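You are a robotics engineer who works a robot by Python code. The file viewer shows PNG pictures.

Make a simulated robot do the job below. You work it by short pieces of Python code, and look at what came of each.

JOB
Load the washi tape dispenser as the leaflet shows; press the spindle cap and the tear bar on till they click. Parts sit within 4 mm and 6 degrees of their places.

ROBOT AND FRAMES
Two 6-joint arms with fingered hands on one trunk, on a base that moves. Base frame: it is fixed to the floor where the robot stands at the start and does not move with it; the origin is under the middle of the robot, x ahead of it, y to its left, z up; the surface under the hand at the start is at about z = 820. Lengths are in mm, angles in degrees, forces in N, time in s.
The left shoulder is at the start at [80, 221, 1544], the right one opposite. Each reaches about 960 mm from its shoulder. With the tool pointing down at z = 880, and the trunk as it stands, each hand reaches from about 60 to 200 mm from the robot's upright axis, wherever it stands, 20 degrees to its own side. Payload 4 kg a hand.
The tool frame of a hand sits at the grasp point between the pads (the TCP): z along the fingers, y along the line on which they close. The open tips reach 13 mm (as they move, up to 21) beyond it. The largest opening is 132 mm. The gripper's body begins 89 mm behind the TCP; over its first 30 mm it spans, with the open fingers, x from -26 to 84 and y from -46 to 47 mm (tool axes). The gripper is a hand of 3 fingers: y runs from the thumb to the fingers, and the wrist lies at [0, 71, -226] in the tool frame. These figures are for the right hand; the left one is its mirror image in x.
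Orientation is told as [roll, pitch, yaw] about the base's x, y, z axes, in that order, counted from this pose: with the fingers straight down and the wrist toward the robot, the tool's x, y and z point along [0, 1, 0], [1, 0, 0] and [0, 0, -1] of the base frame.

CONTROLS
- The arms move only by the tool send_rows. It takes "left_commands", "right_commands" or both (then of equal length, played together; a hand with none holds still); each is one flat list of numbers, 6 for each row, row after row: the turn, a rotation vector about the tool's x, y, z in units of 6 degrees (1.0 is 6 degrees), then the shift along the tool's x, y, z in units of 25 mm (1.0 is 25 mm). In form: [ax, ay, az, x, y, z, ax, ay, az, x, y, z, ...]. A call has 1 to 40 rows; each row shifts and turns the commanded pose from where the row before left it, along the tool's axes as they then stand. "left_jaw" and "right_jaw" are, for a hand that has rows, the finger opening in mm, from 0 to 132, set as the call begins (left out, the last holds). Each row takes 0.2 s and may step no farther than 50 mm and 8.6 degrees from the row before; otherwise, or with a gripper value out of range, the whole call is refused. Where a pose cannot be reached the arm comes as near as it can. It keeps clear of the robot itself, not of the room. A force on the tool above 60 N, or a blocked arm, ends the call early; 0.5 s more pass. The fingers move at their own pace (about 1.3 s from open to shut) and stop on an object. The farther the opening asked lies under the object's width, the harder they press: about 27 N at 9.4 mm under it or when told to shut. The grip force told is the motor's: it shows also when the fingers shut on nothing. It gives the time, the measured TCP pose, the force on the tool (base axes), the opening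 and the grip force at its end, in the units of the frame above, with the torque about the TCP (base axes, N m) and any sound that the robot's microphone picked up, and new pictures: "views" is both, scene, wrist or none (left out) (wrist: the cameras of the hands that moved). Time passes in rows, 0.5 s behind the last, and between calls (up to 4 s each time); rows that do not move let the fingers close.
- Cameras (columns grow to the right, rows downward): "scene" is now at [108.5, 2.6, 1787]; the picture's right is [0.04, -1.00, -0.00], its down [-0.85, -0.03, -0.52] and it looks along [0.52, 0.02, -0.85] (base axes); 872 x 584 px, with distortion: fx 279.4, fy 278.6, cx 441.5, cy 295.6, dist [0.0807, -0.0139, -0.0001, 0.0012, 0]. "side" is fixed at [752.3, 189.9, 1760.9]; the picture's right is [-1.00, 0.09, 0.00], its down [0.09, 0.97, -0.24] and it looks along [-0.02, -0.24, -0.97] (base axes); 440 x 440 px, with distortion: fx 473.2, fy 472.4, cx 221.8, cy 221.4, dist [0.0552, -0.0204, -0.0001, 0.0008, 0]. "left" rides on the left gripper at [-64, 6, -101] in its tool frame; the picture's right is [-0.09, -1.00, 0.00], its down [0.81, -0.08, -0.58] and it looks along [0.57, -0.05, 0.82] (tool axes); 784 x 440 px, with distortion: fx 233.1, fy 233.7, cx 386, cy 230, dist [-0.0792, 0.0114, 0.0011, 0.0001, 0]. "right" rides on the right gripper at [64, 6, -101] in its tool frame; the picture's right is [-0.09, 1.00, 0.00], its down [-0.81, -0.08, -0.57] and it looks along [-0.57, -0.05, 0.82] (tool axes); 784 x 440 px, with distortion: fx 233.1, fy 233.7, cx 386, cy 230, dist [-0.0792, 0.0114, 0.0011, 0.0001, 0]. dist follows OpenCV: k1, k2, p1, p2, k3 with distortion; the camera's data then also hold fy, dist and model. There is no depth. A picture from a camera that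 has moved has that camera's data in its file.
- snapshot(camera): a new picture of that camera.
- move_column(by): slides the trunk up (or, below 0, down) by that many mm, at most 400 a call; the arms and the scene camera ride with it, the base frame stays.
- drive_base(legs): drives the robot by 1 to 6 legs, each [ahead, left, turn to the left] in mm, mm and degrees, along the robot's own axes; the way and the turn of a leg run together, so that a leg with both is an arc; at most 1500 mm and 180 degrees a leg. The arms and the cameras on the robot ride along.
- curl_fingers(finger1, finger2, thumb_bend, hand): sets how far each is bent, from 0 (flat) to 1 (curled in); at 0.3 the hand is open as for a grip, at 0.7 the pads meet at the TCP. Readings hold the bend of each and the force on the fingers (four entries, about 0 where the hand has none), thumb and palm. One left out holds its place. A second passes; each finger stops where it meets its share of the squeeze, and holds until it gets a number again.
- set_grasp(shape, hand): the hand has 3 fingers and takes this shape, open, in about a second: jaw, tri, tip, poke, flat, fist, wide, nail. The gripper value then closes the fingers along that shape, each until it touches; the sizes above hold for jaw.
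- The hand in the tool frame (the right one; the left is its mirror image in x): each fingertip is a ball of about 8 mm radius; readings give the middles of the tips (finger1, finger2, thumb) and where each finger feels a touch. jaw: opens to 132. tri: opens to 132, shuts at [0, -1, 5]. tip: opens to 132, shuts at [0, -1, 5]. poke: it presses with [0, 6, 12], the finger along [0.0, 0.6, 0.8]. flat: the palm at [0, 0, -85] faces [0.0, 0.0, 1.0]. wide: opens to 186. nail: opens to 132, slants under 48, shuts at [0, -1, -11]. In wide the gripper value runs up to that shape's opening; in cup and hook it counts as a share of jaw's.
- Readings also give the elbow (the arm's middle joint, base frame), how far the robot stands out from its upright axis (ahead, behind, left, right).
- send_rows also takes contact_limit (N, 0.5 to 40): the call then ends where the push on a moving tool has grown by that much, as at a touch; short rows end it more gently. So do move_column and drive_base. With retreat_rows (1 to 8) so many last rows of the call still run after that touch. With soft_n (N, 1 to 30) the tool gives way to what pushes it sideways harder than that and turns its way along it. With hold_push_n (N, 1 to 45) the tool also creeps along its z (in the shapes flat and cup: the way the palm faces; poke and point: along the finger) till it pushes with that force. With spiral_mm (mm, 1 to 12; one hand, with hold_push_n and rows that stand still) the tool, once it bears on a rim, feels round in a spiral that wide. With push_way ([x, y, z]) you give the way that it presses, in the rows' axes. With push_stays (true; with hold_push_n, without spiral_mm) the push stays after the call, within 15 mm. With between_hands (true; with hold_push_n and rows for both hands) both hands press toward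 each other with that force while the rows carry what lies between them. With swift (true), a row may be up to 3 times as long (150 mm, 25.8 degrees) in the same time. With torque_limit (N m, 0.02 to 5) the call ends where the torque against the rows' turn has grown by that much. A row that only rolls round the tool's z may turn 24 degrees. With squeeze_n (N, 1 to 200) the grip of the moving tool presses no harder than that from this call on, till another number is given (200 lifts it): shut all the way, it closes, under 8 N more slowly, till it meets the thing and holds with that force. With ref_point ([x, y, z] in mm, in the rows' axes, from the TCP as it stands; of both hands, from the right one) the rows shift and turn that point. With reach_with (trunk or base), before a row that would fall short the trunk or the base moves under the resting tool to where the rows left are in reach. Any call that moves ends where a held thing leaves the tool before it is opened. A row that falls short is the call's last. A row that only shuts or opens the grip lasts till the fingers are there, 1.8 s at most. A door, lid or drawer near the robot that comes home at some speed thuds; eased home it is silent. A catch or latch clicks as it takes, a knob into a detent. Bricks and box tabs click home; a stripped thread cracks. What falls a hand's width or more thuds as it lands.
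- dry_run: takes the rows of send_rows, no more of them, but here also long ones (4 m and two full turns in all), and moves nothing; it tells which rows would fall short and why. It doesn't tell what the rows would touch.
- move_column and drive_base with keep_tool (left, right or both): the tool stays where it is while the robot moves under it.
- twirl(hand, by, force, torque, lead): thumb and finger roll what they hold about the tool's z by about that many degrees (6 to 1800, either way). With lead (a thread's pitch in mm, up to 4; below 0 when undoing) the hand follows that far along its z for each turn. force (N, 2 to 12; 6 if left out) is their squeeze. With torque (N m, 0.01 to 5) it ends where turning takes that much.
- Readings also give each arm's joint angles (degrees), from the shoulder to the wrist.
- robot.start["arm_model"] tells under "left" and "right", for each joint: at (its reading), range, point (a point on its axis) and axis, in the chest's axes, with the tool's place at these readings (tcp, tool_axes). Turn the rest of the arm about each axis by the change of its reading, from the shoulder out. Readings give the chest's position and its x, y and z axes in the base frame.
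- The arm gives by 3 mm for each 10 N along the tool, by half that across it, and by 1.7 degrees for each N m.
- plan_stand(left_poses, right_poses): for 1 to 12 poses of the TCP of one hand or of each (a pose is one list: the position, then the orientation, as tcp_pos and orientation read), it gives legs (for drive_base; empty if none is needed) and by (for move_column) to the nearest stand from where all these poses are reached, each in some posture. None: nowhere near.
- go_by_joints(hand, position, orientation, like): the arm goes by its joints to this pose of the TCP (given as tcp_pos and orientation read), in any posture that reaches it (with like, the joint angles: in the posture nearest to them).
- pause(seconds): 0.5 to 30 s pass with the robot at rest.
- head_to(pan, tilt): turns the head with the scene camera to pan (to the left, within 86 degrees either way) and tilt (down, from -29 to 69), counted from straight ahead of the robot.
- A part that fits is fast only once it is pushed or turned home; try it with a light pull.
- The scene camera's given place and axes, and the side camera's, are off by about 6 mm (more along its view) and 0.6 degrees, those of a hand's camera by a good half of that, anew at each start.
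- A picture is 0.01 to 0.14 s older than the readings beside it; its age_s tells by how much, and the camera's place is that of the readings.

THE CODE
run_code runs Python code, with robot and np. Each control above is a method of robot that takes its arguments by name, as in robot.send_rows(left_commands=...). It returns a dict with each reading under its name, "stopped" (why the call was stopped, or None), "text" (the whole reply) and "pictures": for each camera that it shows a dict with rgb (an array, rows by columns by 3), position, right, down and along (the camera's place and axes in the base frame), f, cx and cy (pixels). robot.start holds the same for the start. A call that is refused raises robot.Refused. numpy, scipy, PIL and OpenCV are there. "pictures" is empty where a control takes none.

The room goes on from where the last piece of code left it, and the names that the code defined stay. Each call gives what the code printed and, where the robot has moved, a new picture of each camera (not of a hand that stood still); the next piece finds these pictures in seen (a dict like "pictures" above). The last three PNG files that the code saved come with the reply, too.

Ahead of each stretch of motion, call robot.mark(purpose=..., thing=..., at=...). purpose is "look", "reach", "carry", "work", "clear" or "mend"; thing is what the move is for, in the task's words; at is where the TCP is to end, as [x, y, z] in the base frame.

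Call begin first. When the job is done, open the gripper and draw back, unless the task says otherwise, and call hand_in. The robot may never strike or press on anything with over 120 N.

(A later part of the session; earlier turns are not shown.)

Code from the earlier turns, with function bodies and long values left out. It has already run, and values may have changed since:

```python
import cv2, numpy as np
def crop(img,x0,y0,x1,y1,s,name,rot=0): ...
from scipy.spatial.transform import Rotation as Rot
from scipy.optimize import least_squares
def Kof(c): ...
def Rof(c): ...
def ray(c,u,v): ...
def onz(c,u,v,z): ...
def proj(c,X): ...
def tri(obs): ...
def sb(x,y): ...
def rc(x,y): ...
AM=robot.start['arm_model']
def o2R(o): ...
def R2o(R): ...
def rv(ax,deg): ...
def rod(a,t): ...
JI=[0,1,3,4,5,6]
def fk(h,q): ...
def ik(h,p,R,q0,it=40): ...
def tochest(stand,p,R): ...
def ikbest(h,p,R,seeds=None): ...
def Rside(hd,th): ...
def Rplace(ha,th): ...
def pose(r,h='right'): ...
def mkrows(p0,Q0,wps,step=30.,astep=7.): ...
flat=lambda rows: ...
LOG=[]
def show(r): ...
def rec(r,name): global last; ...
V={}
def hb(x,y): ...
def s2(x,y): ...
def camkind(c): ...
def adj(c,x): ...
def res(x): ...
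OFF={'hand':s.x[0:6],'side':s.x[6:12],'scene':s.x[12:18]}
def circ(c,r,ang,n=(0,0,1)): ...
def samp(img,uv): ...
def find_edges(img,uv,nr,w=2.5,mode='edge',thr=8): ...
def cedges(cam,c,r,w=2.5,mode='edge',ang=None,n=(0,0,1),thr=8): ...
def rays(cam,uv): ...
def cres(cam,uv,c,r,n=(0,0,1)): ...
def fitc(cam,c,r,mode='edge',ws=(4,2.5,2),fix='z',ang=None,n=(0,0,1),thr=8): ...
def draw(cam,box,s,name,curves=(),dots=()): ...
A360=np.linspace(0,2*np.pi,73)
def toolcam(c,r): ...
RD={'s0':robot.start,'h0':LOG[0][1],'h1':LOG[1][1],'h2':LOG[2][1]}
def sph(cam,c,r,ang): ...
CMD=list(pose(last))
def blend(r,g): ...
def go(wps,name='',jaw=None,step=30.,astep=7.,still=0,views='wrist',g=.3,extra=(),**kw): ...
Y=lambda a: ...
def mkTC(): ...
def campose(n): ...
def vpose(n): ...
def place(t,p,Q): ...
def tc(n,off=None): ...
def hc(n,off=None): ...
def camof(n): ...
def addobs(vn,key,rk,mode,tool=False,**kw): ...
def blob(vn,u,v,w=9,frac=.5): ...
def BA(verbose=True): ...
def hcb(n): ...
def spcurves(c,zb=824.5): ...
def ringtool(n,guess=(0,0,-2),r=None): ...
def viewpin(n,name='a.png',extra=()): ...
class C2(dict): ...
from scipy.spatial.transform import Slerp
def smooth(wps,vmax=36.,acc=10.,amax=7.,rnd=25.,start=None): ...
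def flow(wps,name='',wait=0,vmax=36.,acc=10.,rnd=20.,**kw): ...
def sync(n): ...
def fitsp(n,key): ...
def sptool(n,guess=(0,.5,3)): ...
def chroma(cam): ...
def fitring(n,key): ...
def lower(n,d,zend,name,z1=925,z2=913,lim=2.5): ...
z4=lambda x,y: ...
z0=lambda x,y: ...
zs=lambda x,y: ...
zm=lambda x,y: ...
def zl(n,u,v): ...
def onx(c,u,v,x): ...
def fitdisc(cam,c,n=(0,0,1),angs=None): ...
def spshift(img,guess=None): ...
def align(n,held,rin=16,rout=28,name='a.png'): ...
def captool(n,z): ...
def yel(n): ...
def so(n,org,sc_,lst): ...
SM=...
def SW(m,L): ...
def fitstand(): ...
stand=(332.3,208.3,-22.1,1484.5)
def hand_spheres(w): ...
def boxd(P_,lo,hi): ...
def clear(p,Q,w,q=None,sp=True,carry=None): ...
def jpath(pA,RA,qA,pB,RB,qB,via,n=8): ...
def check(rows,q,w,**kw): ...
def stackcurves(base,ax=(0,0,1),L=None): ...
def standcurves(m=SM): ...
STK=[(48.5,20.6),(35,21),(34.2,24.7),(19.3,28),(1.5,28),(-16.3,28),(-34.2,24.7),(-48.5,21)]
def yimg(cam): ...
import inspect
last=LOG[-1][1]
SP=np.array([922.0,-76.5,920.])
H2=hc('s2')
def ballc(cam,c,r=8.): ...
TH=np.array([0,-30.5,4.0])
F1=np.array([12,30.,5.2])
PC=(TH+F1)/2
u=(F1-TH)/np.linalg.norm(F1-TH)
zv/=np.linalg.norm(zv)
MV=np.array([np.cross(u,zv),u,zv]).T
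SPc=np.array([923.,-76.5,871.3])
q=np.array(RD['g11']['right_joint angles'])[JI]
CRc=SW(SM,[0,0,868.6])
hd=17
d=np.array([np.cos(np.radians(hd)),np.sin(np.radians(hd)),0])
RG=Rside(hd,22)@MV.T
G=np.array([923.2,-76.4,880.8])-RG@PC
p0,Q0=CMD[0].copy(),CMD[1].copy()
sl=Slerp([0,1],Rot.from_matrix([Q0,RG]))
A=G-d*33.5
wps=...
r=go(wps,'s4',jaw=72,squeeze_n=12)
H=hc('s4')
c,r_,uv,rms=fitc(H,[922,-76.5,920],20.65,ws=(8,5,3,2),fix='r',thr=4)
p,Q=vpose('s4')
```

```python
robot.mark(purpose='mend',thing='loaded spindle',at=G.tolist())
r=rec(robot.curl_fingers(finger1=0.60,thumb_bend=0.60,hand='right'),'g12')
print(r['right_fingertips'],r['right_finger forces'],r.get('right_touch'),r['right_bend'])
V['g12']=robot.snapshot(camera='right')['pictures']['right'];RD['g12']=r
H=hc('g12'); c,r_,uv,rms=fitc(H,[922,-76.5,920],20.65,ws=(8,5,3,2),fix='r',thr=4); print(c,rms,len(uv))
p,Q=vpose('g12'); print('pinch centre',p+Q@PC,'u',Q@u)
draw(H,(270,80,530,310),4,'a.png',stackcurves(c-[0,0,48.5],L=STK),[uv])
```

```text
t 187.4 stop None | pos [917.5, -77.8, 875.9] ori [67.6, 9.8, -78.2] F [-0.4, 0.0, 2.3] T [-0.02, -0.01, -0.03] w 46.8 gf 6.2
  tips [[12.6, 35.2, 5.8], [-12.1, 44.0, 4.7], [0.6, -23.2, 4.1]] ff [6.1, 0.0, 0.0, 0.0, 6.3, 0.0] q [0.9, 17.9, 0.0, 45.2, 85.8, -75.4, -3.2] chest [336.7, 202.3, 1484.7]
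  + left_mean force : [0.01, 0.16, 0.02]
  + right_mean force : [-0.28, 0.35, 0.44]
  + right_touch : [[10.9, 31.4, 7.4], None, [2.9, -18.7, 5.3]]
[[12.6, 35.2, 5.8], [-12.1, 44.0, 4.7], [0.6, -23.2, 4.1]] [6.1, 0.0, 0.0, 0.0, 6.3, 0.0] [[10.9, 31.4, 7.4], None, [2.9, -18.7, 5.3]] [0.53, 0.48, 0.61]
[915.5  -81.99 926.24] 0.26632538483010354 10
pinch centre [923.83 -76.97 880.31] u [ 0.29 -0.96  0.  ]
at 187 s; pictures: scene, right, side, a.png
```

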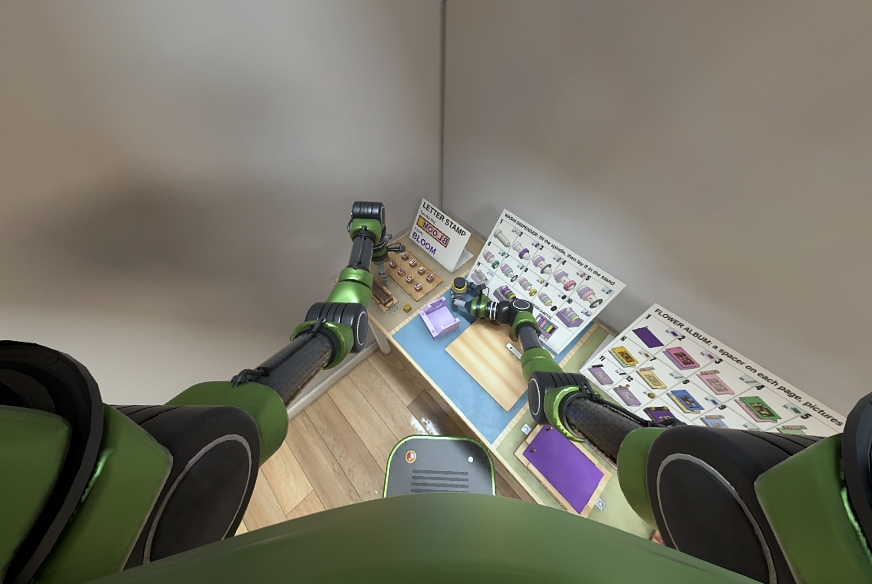

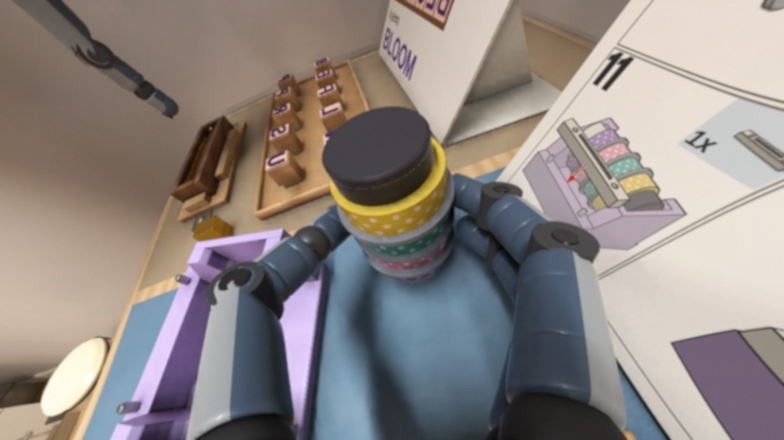

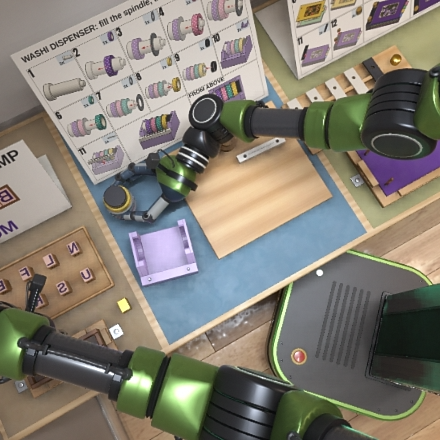

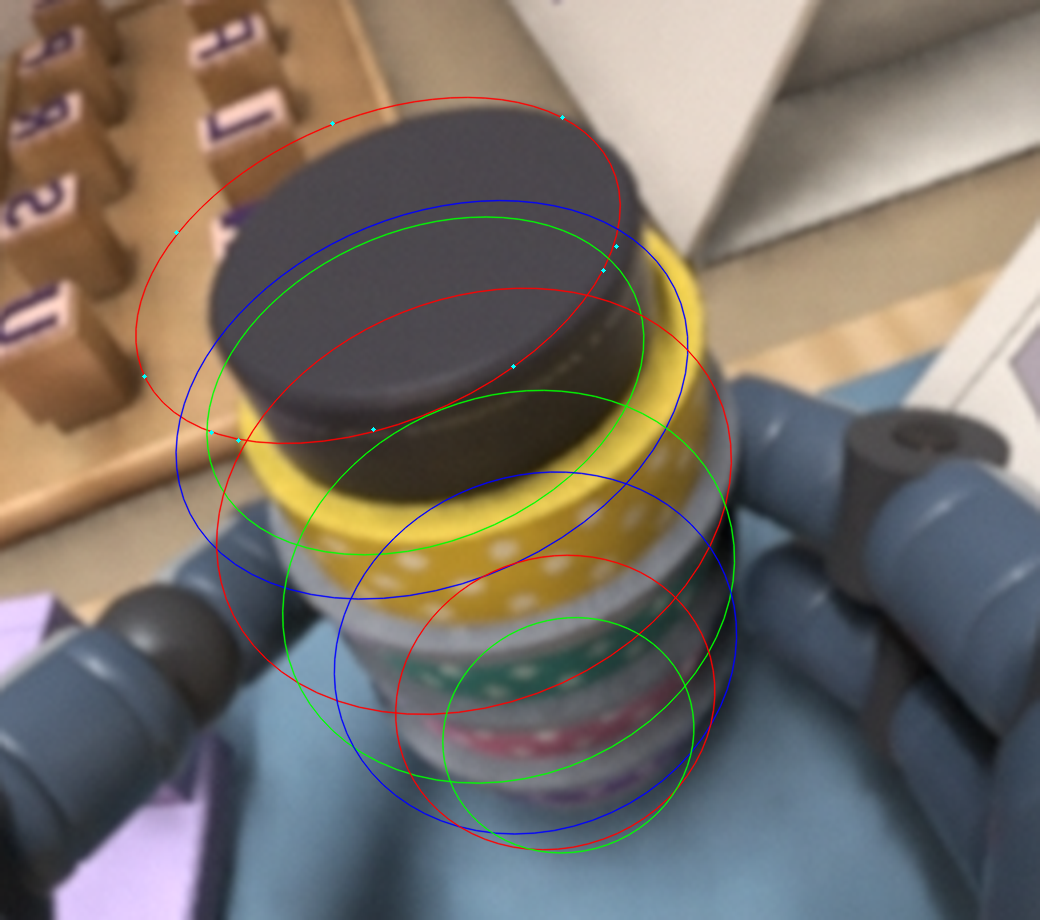

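```python
CYL=[(35,48.5,21),(19.3,34.2,24.7),(16.3,19.3,28),(1.5,16.3,24.7),(-1.5,1.5,28),(-16.3,-1.5,24.7),(-19.3,-16.3,28),(-34.2,-19.3,24.7),(-48.5,-34.2,21)]
def visible(X,o,c,ax,occ=None):
    vis=np.ones(len(X),bool)
    for t in np.r_[np.arange(1.5,12,.5),np.arange(12,110,1.)]:
        dv=o-X;dv/=np.linalg.norm(dv,axis=1)[:,None];P=X+dv*t-c;a=P@ax;rr=np.linalg.norm(P-a[:,None]*ax,axis=1)
        for lo,hi,R in CYL: vis&=~((a>lo+.2)&(a<hi-.2)&(rr<R-.25))
        if occ is not None: vis&=(np.linalg.norm((P+c)[:,None]-occ[None,:,:3],axis=2)>occ[None,:,3]+1).all(1)
    return vis
def axof(x,a0):
    e1=np.cross(a0,[0.3,1,0.2]);e1/=np.linalg.norm(e1);e2=np.cross(a0,e1);a=a0+x[0]*e1+x[1]*e2;return a/np.linalg.norm(a)
ANG=np.arange(0,360,6.)
def fitstack(cams,c,ax,L,ws=(6,4,2.5,2),thr=5,occ=None,fixax=False):
    c=np.array(c,float);ax=np.array(ax,float)
    for w in ws:
        E=[]
        for cam in cams:
          for a,R in L:
            X=circ(c+ax*a,R,np.radians(ANG),ax);vs=visible(X,np.array(cam['position']),c,ax,occ)
            if vs.sum()<3: continue
            uv=cedges(cam,c+ax*a,R,w,'edge',ANG[vs],ax,thr)
            if len(uv): E.append((cam,a,R,uv))
        def f(x):
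            A=ax if fixax else axof(x[3:]/50,ax)
            return np.concatenate([cres(cam,uv,x[:3]+A*a,R,A) for cam,a,R,uv in E])
        s=least_squares(f,np.r_[c,0,0],loss='cauchy',f_scale=.3);c=s.x[:3]
        if not fixax: ax=axof(s.x[3:]/50,ax)
    k=np.abs(s.fun)<.6
    return c,ax,E,(k.sum(),len(k),np.sqrt(np.mean(s.fun[k]**2)))
def viscurves(cam,c,ax,L=STK,occ=None):
    out=[]
    for a,R in L:
        X=circ(c+ax*a,R,np.radians(np.arange(0,360,3.)),ax);out.append(proj(cam,X[visible(X,np.array(cam['position']),c,ax,occ)]))
    return out
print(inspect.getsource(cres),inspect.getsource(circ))
LF=[(48.5,20.65),(34.2,24.7),(34.2,21),(19.3,24.7),(1.5,24.7),(-16.3,24.7),(16.3,28),(-1.5,28),(-19.3,28)]
for nm,cc,f in [('s4',[922.3,-76.9,871],'a.png'),('g12',[925.5,-82,872],'b.png')]:
    H=hc(nm);p,Q=vpose(nm)
    c0=onz(H,*( (270+425/4,80+252/4) if nm=='g12' else (270+361/4,80+280/4)),920.)
    c1,_,uv,rms=fitc(H,c0+[2.5,1,0],20.65,ws=(8,5,3,2),fix='r',thr=4);print('cap',c1,rms,len(uv))
    c,ax,E,st=fitstack([H],c1-[0,0,48.5],[0,0,1.],LF,ws=(3,2.5,2))
    print(nm,c,ax,st,'tool',Q.T@(c-p),Q.T@ax,'teal',Q.T@(c+8.9*ax-p))
    draw(H,(290,90,500,300),5,f,[],viscurves(H,c,ax,LF))
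```

```text
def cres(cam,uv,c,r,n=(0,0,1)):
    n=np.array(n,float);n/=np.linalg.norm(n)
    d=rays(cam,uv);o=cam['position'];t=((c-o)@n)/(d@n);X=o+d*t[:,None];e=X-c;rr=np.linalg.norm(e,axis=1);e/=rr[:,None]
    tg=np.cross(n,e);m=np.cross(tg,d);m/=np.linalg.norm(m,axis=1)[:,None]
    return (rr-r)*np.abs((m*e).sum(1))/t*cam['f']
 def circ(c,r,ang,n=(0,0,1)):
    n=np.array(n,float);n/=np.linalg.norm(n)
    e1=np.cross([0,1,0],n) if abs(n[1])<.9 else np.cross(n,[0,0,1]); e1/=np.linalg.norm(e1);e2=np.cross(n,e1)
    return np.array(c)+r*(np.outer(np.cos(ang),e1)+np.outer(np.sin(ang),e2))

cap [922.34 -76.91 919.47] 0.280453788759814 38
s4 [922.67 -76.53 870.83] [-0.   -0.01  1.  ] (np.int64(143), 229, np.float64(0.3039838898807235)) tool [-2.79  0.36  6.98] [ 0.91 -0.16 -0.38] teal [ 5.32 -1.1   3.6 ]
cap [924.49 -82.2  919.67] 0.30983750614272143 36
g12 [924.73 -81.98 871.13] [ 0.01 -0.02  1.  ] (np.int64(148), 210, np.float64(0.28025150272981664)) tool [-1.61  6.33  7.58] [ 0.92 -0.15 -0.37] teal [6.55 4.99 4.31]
at 187 s; pictures: a.png, b.png
```

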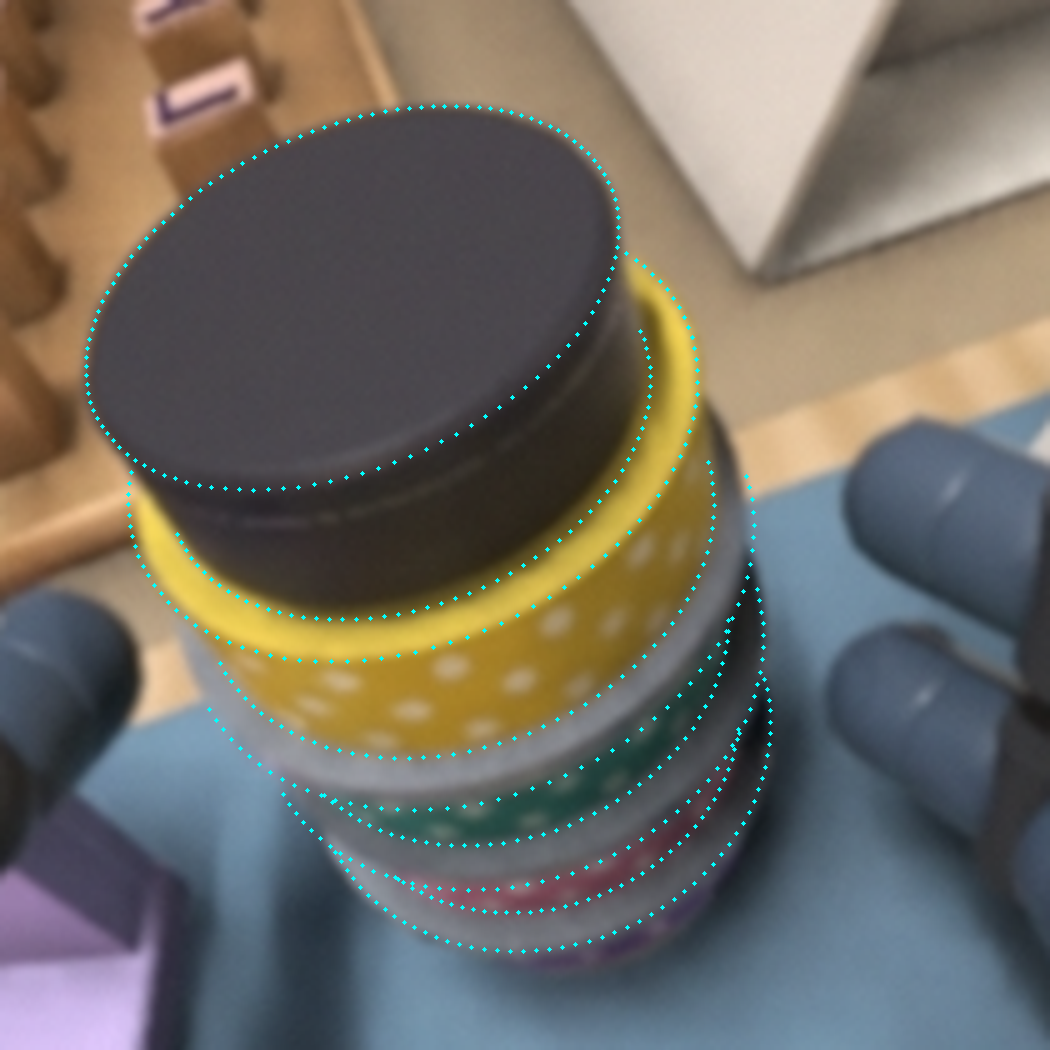

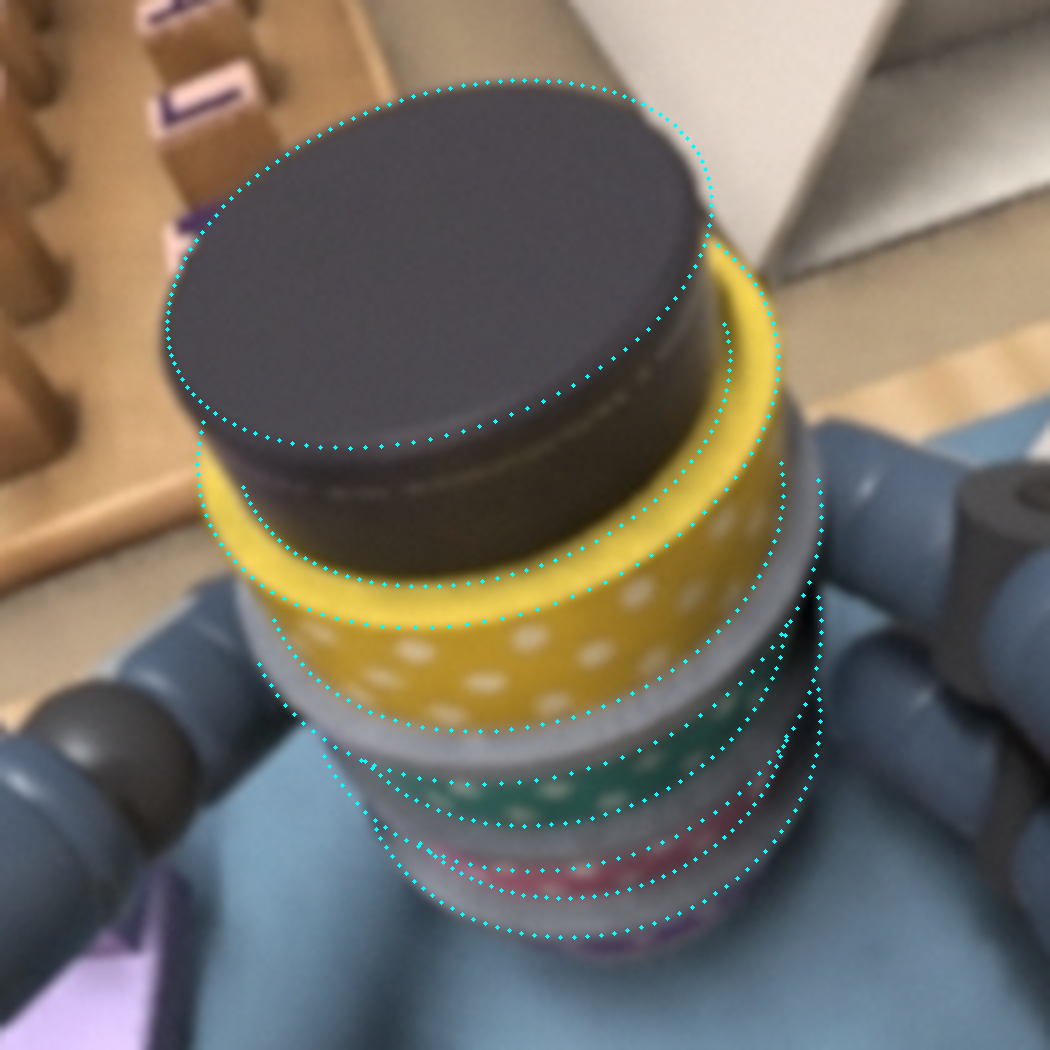

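```python
p,Q=vpose('g12'); CT=Q.T@(c-p); AT=Q.T@np.array([0,0,1.]); print(CT,AT)
aS=np.array([np.cos(np.radians(189.6)),np.sin(np.radians(189.6)),0]); CRc=np.ravel(SW(SM,[0,0,868.6]))
def align(R,at,a):
    v=np.cross(R@at,a); return Rot.from_rotvec(v/np.linalg.norm(v)*np.arcsin(np.linalg.norm(v))).as_matrix()@R
RP2=align(Rplace(189.6,22)@MV.T,AT,aS); P2=CRc-RP2@CT; print(P2,R2o(RP2))
q=np.array(RD['g12']['right_joint angles'])[JI]
carry=np.array([np.r_[CT+AT*a,R] for a,R in [(30,26),(15,28),(0,28),(-15,28),(-30,26),(38,22),(-38,22)]])
A=CMD[0]+[-8,-3,50]
w,qa,qb=jpath(A,CMD[1],q,P2+[0,0,55],RP2,[-33,10,80,-39,-81,-67],[(875,-85,965),(848,-15,975)])
print(qa,qb)
W=[(CMD[0]+[0,0,15],None),(A,None)]+w
rows=smooth(W,30,8,rnd=15)
print(len(rows)); check(rows,q,66,sp=False,carry=carry)
```

```text
[-1.61  6.33  7.58] [ 0.91 -0.17 -0.38]
[846.34  -0.35 874.46] [-21.53  -5.21  89.71]
[  2.16  12.37  61.86  82.71 -77.75   8.44] [-32.12  10.14  89.69 -37.96 -87.87 -73.64]
30
0 [917. -78. 885.] [ 68.  10. -78.] True [  1.  18.  46.  85. -76.  -2.] 39 {'leaf': 44, 'table': -26, 'stand': 12}
1 [915. -78. 900.] [ 68.  10. -78.] True [  2.  16.  52.  84. -77.   2.] 38 {'leaf': 51, 'table': -10, 'stand': 23}
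2 [910. -80. 921.] [ 68.   9. -78.] True [  2.  13.  60.  83. -78.   7.] 37 {'leaf': 62, 'table': 11, 'stand': 41}
3 [906. -80. 930.] [ 68.   5. -75.] True [  2.  12.  64.  78. -80.   6.] 35 {'leaf': 66, 'table': 20, 'stand': 44}
4 [902. -80. 934.] [ 68.  -1. -71.] True [  3.  12.  66.  74. -82.   4.] 33 {'leaf': 69, 'table': 25, 'stand': 45}
5 [898. -79. 938.] [ 68.  -7. -68.] True [  3.  12.  69.  69. -84.   1.] 31 {'leaf': 73, 'table': 31, 'stand': 46}
6 [895. -78. 941.] [ 67. -13. -64.] True [  3.  12.  71.  64. -86.  -2.] 29 {'leaf': 77, 'table': 36, 'stand': 47}
7 [891. -76. 944.] [ 66. -19. -60.] True [  2.  12.  73.  60. -88.  -5.] 27 {'leaf': 81, 'table': 41, 'stand': 48}
8 [888. -74. 947.] [ 64. -24. -55.] True [  2.  11.  75.  55. -90.  -8.] 25 {'leaf': 84, 'table': 47, 'stand': 49}
9 [885. -71. 950.] [ 62. -30. -50.] True [  1.  11.  77.  51. -91. -12.] 24 {'leaf': 87, 'table': 52, 'stand': 49}
10 [882. -68. 952.] [ 60. -34. -44.] True [  1.  11.  78.  47. -93. -16.] 22 {'leaf': 92, 'table': 57, 'stand': 47}
11 [878. -65. 954.] [ 56. -39. -38.] True [  0.  11.  80.  42. -94. -20.] 21 {'leaf': 97, 'table': 62, 'stand': 47}
12 [875. -62. 956.] [ 52. -43. -31.] True [ -1.  11.  82.  38. -95. -23.] 20 {'leaf': 102, 'table': 67, 'stand': 46}
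13 [872. -58. 957.] [ 46. -47. -22.] True [ -2.  11.  83.  34. -96. -27.] 19 {'leaf': 108, 'table': 71, 'stand': 45}
14 [870. -54. 958.] [ 39. -50. -13.] True [ -3.  11.  85.  29. -96. -31.] 19 {'leaf': 114, 'table': 70, 'stand': 44}
15 [867. -50. 959.] [ 32. -52.  -2.] True [ -4.  11.  87.  25. -97. -35.] 18 {'leaf': 121, 'table': 70, 'stand': 44}
16 [864. -45. 959.] [ 23. -53.   9.] True [ -6.  11.  88.  20. -97. -39.] 18 {'leaf': 127, 'table': 70, 'stand': 43}
17 [862. -41. 959.] [ 15. -52.  20.] True [ -8.  11.  89.  16. -97. -43.] 18 {'leaf': 134, 'table': 70, 'stand': 42}
18 [860. -36. 959.] [  7. -51.  31.] True [ -9.  11.  90.  11. -97. -47.] 18 {'leaf': 141, 'table': 70, 'stand': 42}
19 [857. -32. 958.] [ -1. -49.  42.] True [-11.  11.  92.   7. -97. -51.] 18 {'leaf': 148, 'table': 70, 'stand': 42}
20 [855. -28. 957.] [ -6. -45.  50.] True [-13.  11.  92.   2. -96. -55.] 19 {'leaf': 154, 'table': 70, 'stand': 42}
21 [854. -23. 955.] [-11. -41.  58.] True [-15.  10.  93.  -3. -96. -58.] 19 {'leaf': 157, 'table': 70, 'stand': 42}
22 [852. -19. 953.] [-15. -37.  65.] True [-18.  10.  94.  -8. -95. -61.] 20 {'leaf': 158, 'table': 71, 'stand': 43}
23 [850. -15. 950.] [-18. -32.  71.] True [-20.  10.  94. -13. -94. -64.] 21 {'leaf': 159, 'table': 71, 'stand': 42}
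24 [849. -11. 946.] [-20. -26.  76.] True [-23.  10.  94. -18. -93. -67.] 22 {'leaf': 162, 'table': 70, 'stand': 38}
25 [848.  -8. 943.] [-21. -21.  80.] True [-25.  10.  93. -24. -91. -69.] 24 {'leaf': 165, 'table': 65, 'stand': 33}
26 [847.  -5. 938.] [-21. -15.  84.] True [-28.  10.  92. -29. -90. -71.] 25 {'leaf': 165, 'table': 60, 'stand': 27}
27 [847.  -3. 934.] [-22. -10.  87.] True [-30.  10.  91. -34. -89. -72.] 26 {'leaf': 165, 'table': 55, 'stand': 23}
28 [847.  -1. 931.] [-22.  -7.  89.] True [-31.  10.  90. -36. -88. -73.] 27 {'leaf': 165, 'table': 52, 'stand': 20}
29 [846.  -0. 929.] [-22.  -5.  90.] True [-32.  10.  90. -38. -88. -74.] 27 {'leaf': 165, 'table': 51, 'stand': 18}
at 187 s; pictures: none, as the robot has not moved
```

```python
robot.mark(purpose='carry',thing='loaded spindle',at=P2.tolist())
r=flow([(CMD[0]+[0,0,15],None),(A,None)],'l1',vmax=18,acc=6,rnd=10)
print(r['right_fingertips'],r['right_finger forces'],r.get('right_touch'))
T=tc('l1'); c_,a_,E,st=fitstack([T],CT,AT,LF,ws=(4,3,2.5,2)); print(c_,a_,st)
draw(T,(290,90,500,300),4,'a.png',[],viscurves(T,c_,a_,LF))
```

```text
t 189.1 stop stopped in row 5 (right hand): the held thing left the tool; the commanded pose is now the measured one | pos [909.6, -79.7, 922.5] ori [67.5, 9.8, -78.2] F [0.0, 0.3, 0.1] T [0.01, 0.02, 0.0] w 37.9 gf 0.1
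  tips [[11.7, 25.6, 6.0], [-12.1, 44.0, 4.7], [0.6, -26.2, 3.9]] ff [0.1, 0.0, 0.0, 0.0, 0.0, 0.0] q [1.7, 11.8, 0.0, 62.7, 82.7, -77.2, 8.4] chest [336.9, 202.0, 1484.7]
  + right joints allow a turn about the tool's z of : [110.0, -190.0]
  + stopped in row 5 (right hand) : the held thing left the tool; the commanded pose is now the measured one
  err [ 0.59  0.83 -4.06] [-0.17  0.07  0.07]
[[11.7, 25.6, 6.0], [-12.1, 44.0, 4.7], [0.6, -26.2, 3.9]] [0.1, 0.0, 0.0, 0.0, 0.0, 0.0] None
[-0.52  6.5   7.56] [ 0.9  -0.19 -0.4 ] (np.int64(50), 108, np.float64(0.29690695999603517))
at 189 s; pictures: scene, right, side, a.png
```

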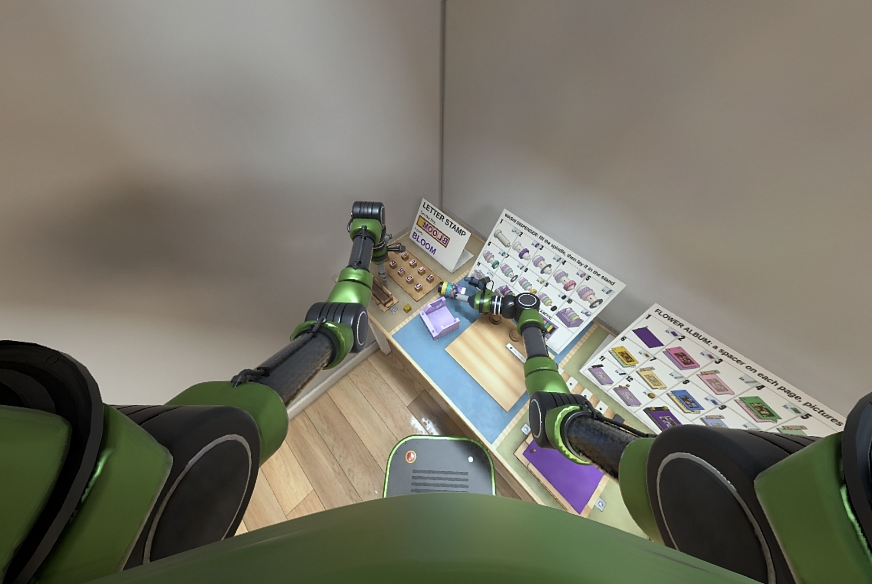

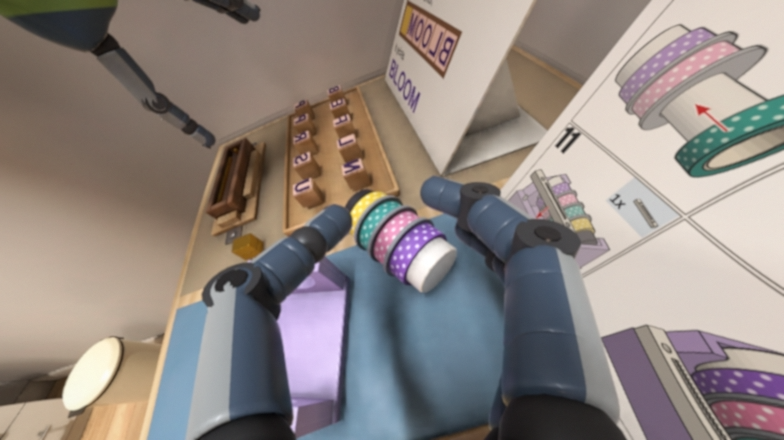

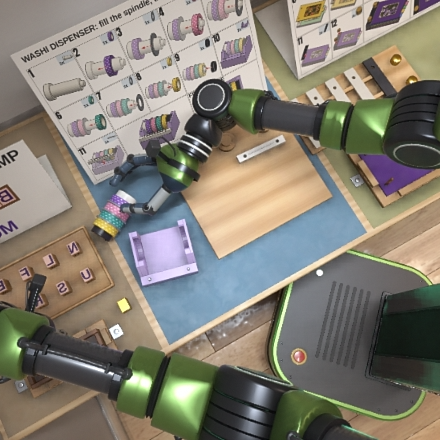

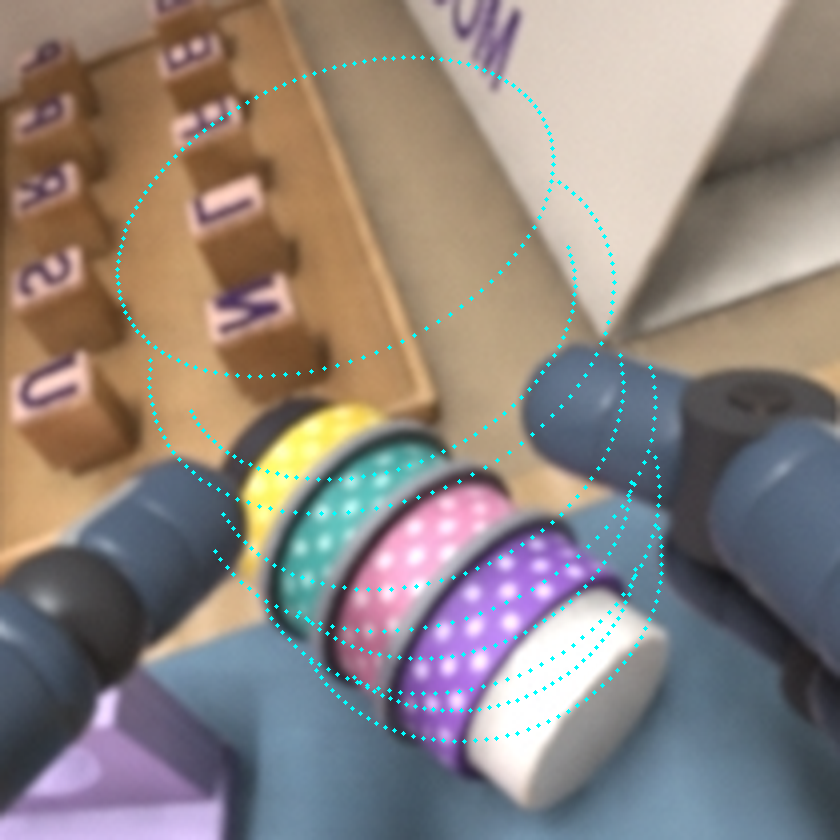

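```python
print(last['text'])
V['f1']=robot.snapshot(camera='right')['pictures']['right'];RD['f1']=last
sd=robot.snapshot(camera='side')['pictures']['side']; sc=robot.snapshot(camera='scene')['pictures']['scene']
crop(V['f1']['rgb'],200,60,580,380,3,'a.png')
crop(sd['rgb'],20,140,220,340,5,'b.png')
crop(sc['rgb'],370,220,520,350,7,'c.png')
```

```text
time: 189.1
left_tcp_pos: [1089.6, 136.8, 954.3]
left_orientation: [0.0, -28.5, -22.0]
left_force: [-0.3, 0.4, -0.1]
left_torque: [0.0, 0.0, 0.0]
left_width: 131.9
left_gripper_force: 0.0
left_shape: jaw
left_bend: [0.3, 0.3, 0.3]
left_finger forces: [0.0, 0.1, 0.1, 0.1, 0.0, 0.0]
left_fingertips: [[-12.1, 73.6, 4.8], [12.4, 73.4, 4.3], [0.0, -75.1, 3.8]]
left_joint angles: [0.0, 36.8, 0.0, 56.2, 0.0, -104.3, 0.0]
left_elbow: [725.1, 283.0, 1207.2]
right_tcp_pos: [909.6, -79.7, 922.5]
right_orientation: [67.5, 9.8, -78.2]
right_force: [0.0, 0.3, 0.1]
right_torque: [0.01, 0.02, 0.0]
right_width: 37.9
right_gripper_force: 0.1
right_shape: fingers
right_bend: [0.59, 0.48, 0.6]
right_finger forces: [0.1, 0.0, 0.0, 0.0, 0.0, 0.0]
right_fingertips: [[11.7, 25.6, 6.0], [-12.1, 44.0, 4.7], [0.6, -26.2, 3.9]]
right_joint angles: [1.7, 11.8, 0.0, 62.7, 82.7, -77.2, 8.4]
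right_elbow: [427.5, -74.4, 1126.8]
right joints allow a turn about the tool's z of: [110.0, -190.0]
trunk travel left (down, up): [-737.0, 103.0]
robot x, y, heading: [332.3, 208.3, -22.1]
stands out: [807.0, 290.0, 293.0, 294.0]
chest position: [336.9, 202.0, 1484.7]
chest axes: [[0.9271, -0.3748, -0.0032], [0.3748, 0.9271, 0.0], [0.0029, -0.0011, 1.0]]
head pan, tilt: [2.3, 58.2]
stopped in row 5 (right hand): the held thing left the tool; the commanded pose is now the measured one
at 189 s; pictures: a.png, b.png, c.png
```

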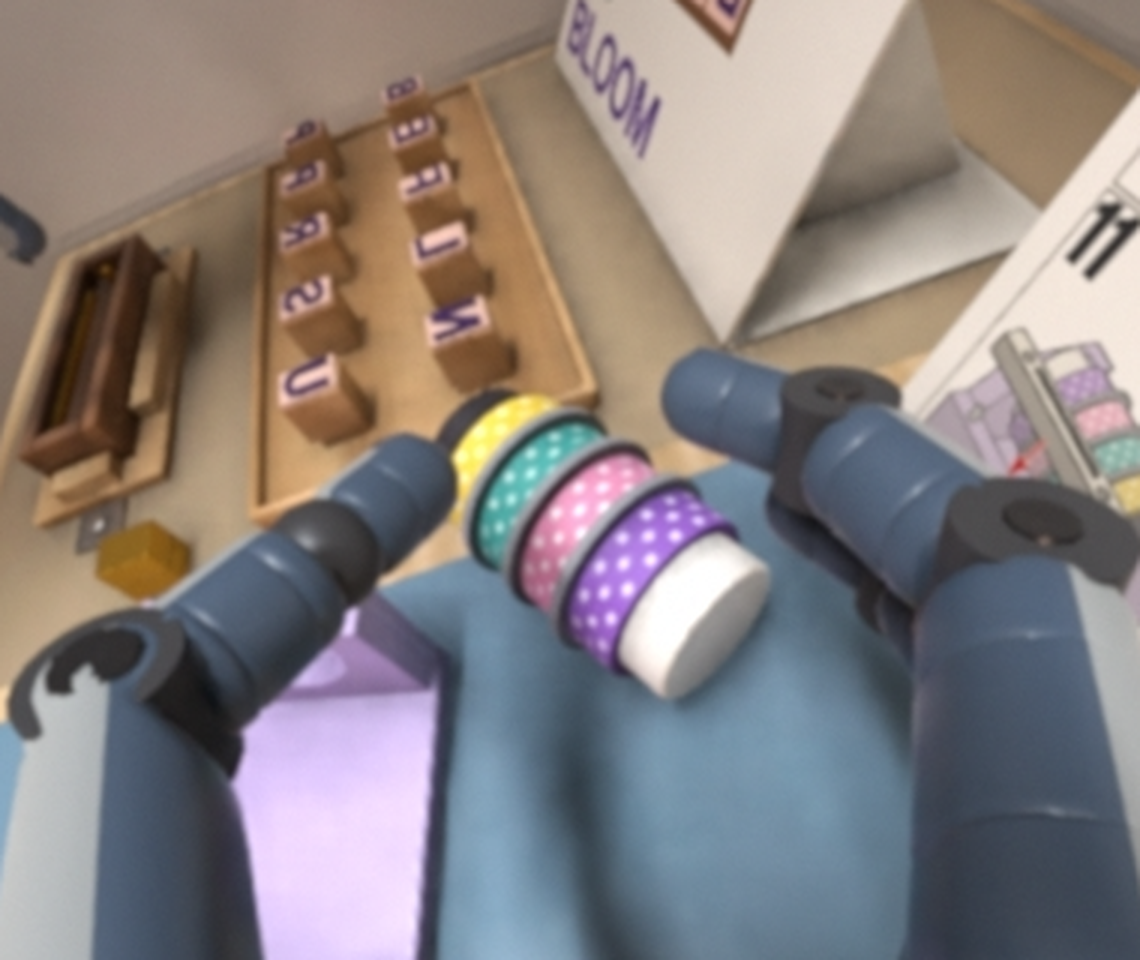

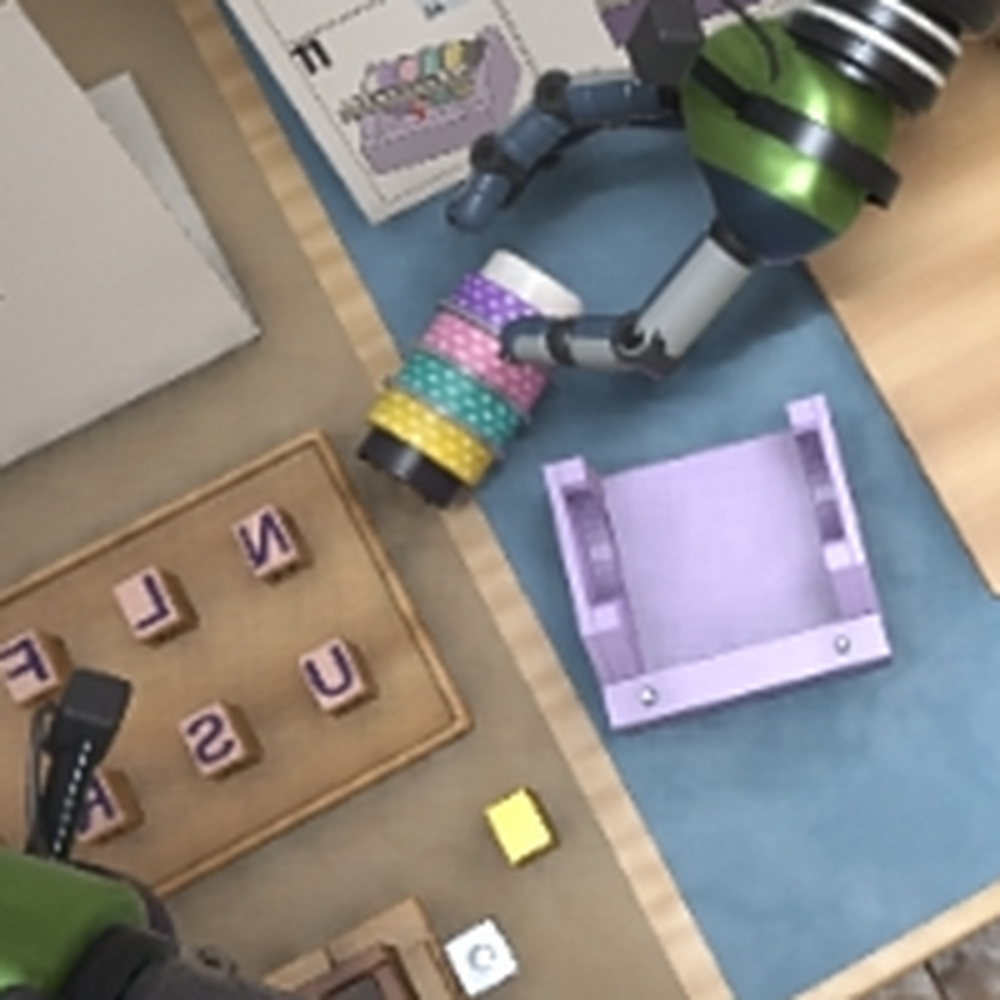

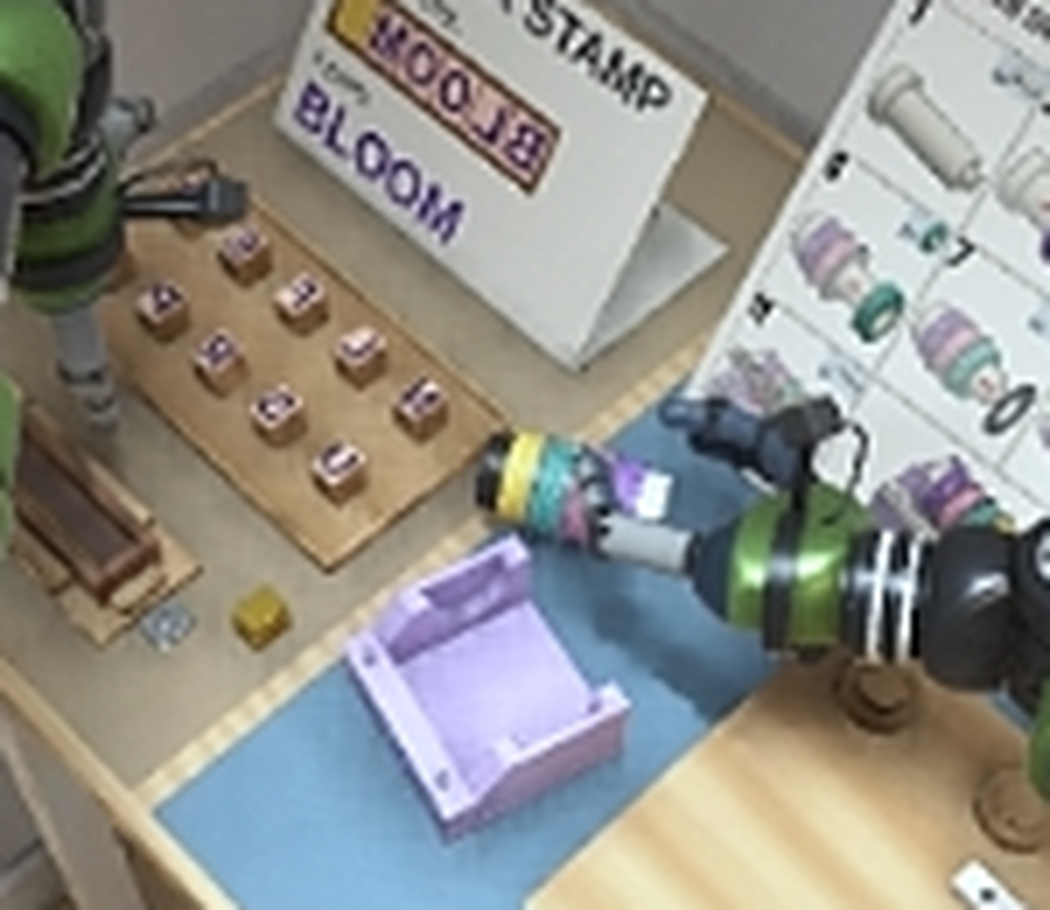

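```python
H=hc('f1');S_=adj(sd,OFF['side']);C_=adj(sc,OFF['scene'])
fl=onz(S_,20+535/5,140+280/5,850.); cp=onz(S_,20+400/5,140+480/5,850.); print(fl,cp)
fl2=onz(H,200+715/3,60+628/3,850.);print(fl2)
c=(fl+cp)/2;ax=(cp-fl)/np.linalg.norm(cp-fl)
c=fl2+ax*48.5
LL=[(-48.5,21),(-34.2,21),(-34.2,24.7),(-19.3,24.7),(-19.3,28),(-1.5,24.7),(-1.5,28),(16.3,24.7),(16.3,28),(34.2,24.7),(48.5,20.65)]
p,Q=vpose('f1')
draw(H,(330,170,480,310),7,'a.png',[],viscurves(H,c,ax,LL))
draw(S_,(80,180,150,250),14,'b.png',[],viscurves(S_,c,ax,LL))
print(c,ax)
```

```text
[ 915.58 -101.34  850.  ] [972.51 -23.87 850.  ]
[ 913.71 -101.2   850.  ]
Traceback (most recent call last):
  File "code104", line 9, in <module>
    draw(S_,(80,180,150,250),14,'b.png',[],viscurves(S_,c,ax,LL))
                                           ~~~~~~~~~^^^^^^^^^^^^
  File "code100", line 32, in viscurves
    X=circ(c+ax*a,R,np.radians(np.arange(0,360,3.)),ax);out.append(proj(cam,X[visible(X,np.array(cam['position']),c,ax,occ)]))
                                                                   ~~~~^^^^^^^^^^^^^^^^^^^^^^^^^^^^^^^^^^^^^^^^^^^^^^^^^^^^^^
  File "code3", line 15, in proj
    return cv2.projectPoints(Y,np.zeros(3),np.zeros(3),Kof(c),np.array(c['dist'],float))[0][:,0]
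           ~~~~~~~~~~~~~~~~~~~~~~~~~~~~~~~~~~~~~~~~~~~~~~~~~~~~~~~~~~~~~~~~~~~~~~~~~~~~~~~~^^^^^
TypeError: 'NoneType' object is not subscriptable
at 189 s; pictures: a.png
```

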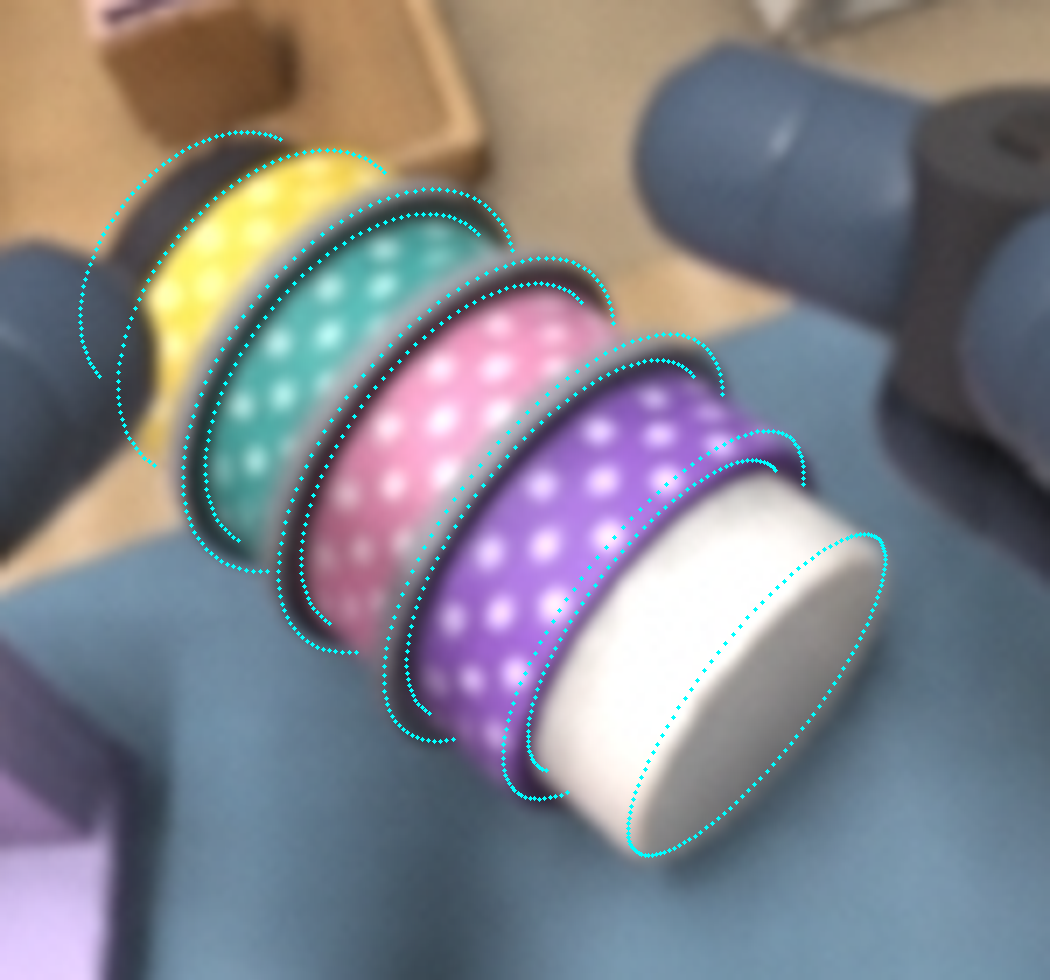

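```python
def viscurves(cam,c,ax,L=STK,occ=None):
    out=[]
    for a,R in L:
        X=circ(c+ax*a,R,np.radians(np.arange(0,360,4.)),ax);v=visible(X,np.array(cam['position']),c,ax,occ)
        if v.any(): out.append(proj(cam,X[v]))
    return out
def occ_of(p,Q,w):
    S=hand_spheres(w);return np.c_[p+S[:,:3]@Q.T,S[:,3]]
oc=occ_of(p,Q,40)[:36]
c1,a1,E,st=fitstack([H],c,ax,LL,ws=(2.5,2,1.5),occ=oc);print('hand',c1,a1,np.degrees(np.arctan2(a1[1],a1[0])),st)
c2,a2,E,st=fitstack([H,S_],c1,a1,LL,ws=(2,1.5,1.5),occ=oc);print('both',c2,a2,np.degrees(np.arctan2(a2[1],a2[0])),st)
draw(H,(330,170,480,310),7,'a.png',[],viscurves(H,c1,a1,LL,oc))
draw(S_,(80,180,150,250),14,'b.png',[],viscurves(S_,c1,a1,LL,oc))
hA=np.degrees(np.arctan2(a1[1],a1[0]))
for nm,y1,y2 in [('fingers at cap',hA,189.6),('fingers at flange',hA+180,9.6)]:
    for tilt in (0,-15,15):
        R1=Y(y1)@Rot.from_euler('y',tilt,degrees=True).as_matrix()
        print(nm,tilt,'pick',ikbest('right',*tochest(stand,c1+[0,0,17],R1)))
    print(nm,'place',ikbest('right',*tochest(stand,CRc+[0,0,24],Y(y2))))
print(np.array(AM['right']['range'])[JI]); print(Y(0))
```

```text
hand [941.64 -62.76 850.01] [0.59 0.81 0.02] 53.85989686687021 (np.int64(208), 288, np.float64(0.2703162780674563))
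both [941.98 -62.54 849.48] [0.59 0.81 0.02] 53.861021742943116 (np.int64(329), 449, np.float64(0.28844276340415326))
fingers at cap 0 pick (-999, None)
fingers at cap -15 pick (-999, None)
fingers at cap 15 pick (-999, None)
fingers at cap place (np.float64(0.42688597766220937), array([-24.74,  11.73,  83.16,   5.54, -55.41, 171.57]))
fingers at flange 0 pick (np.float64(35.030492301126856), array([-12.87,  38.28,  37.03,  40.66, -61.77, 101.44]))
fingers at flange -15 pick (-999, None)
fingers at flange 15 pick (np.float64(54.95118876219871), array([-15.73,  25.8 ,  56.95,  34.33, -54.68, 101.18]))
fingers at flange place (np.float64(-3.237313363679405), array([ -26.38,   40.22,   38.  ,   -3.78, -118.24,   -5.93]))
[[-107.  107.]
 [ -66.  124.]
 [   2.  147.]
 [-164.  164.]
 [-115.  115.]
 [-172.  172.]]
[[ 0.  1.  0.]
 [ 1.  0.  0.]
 [ 0.  0. -1.]]
at 189 s; pictures: a.png, b.png
```

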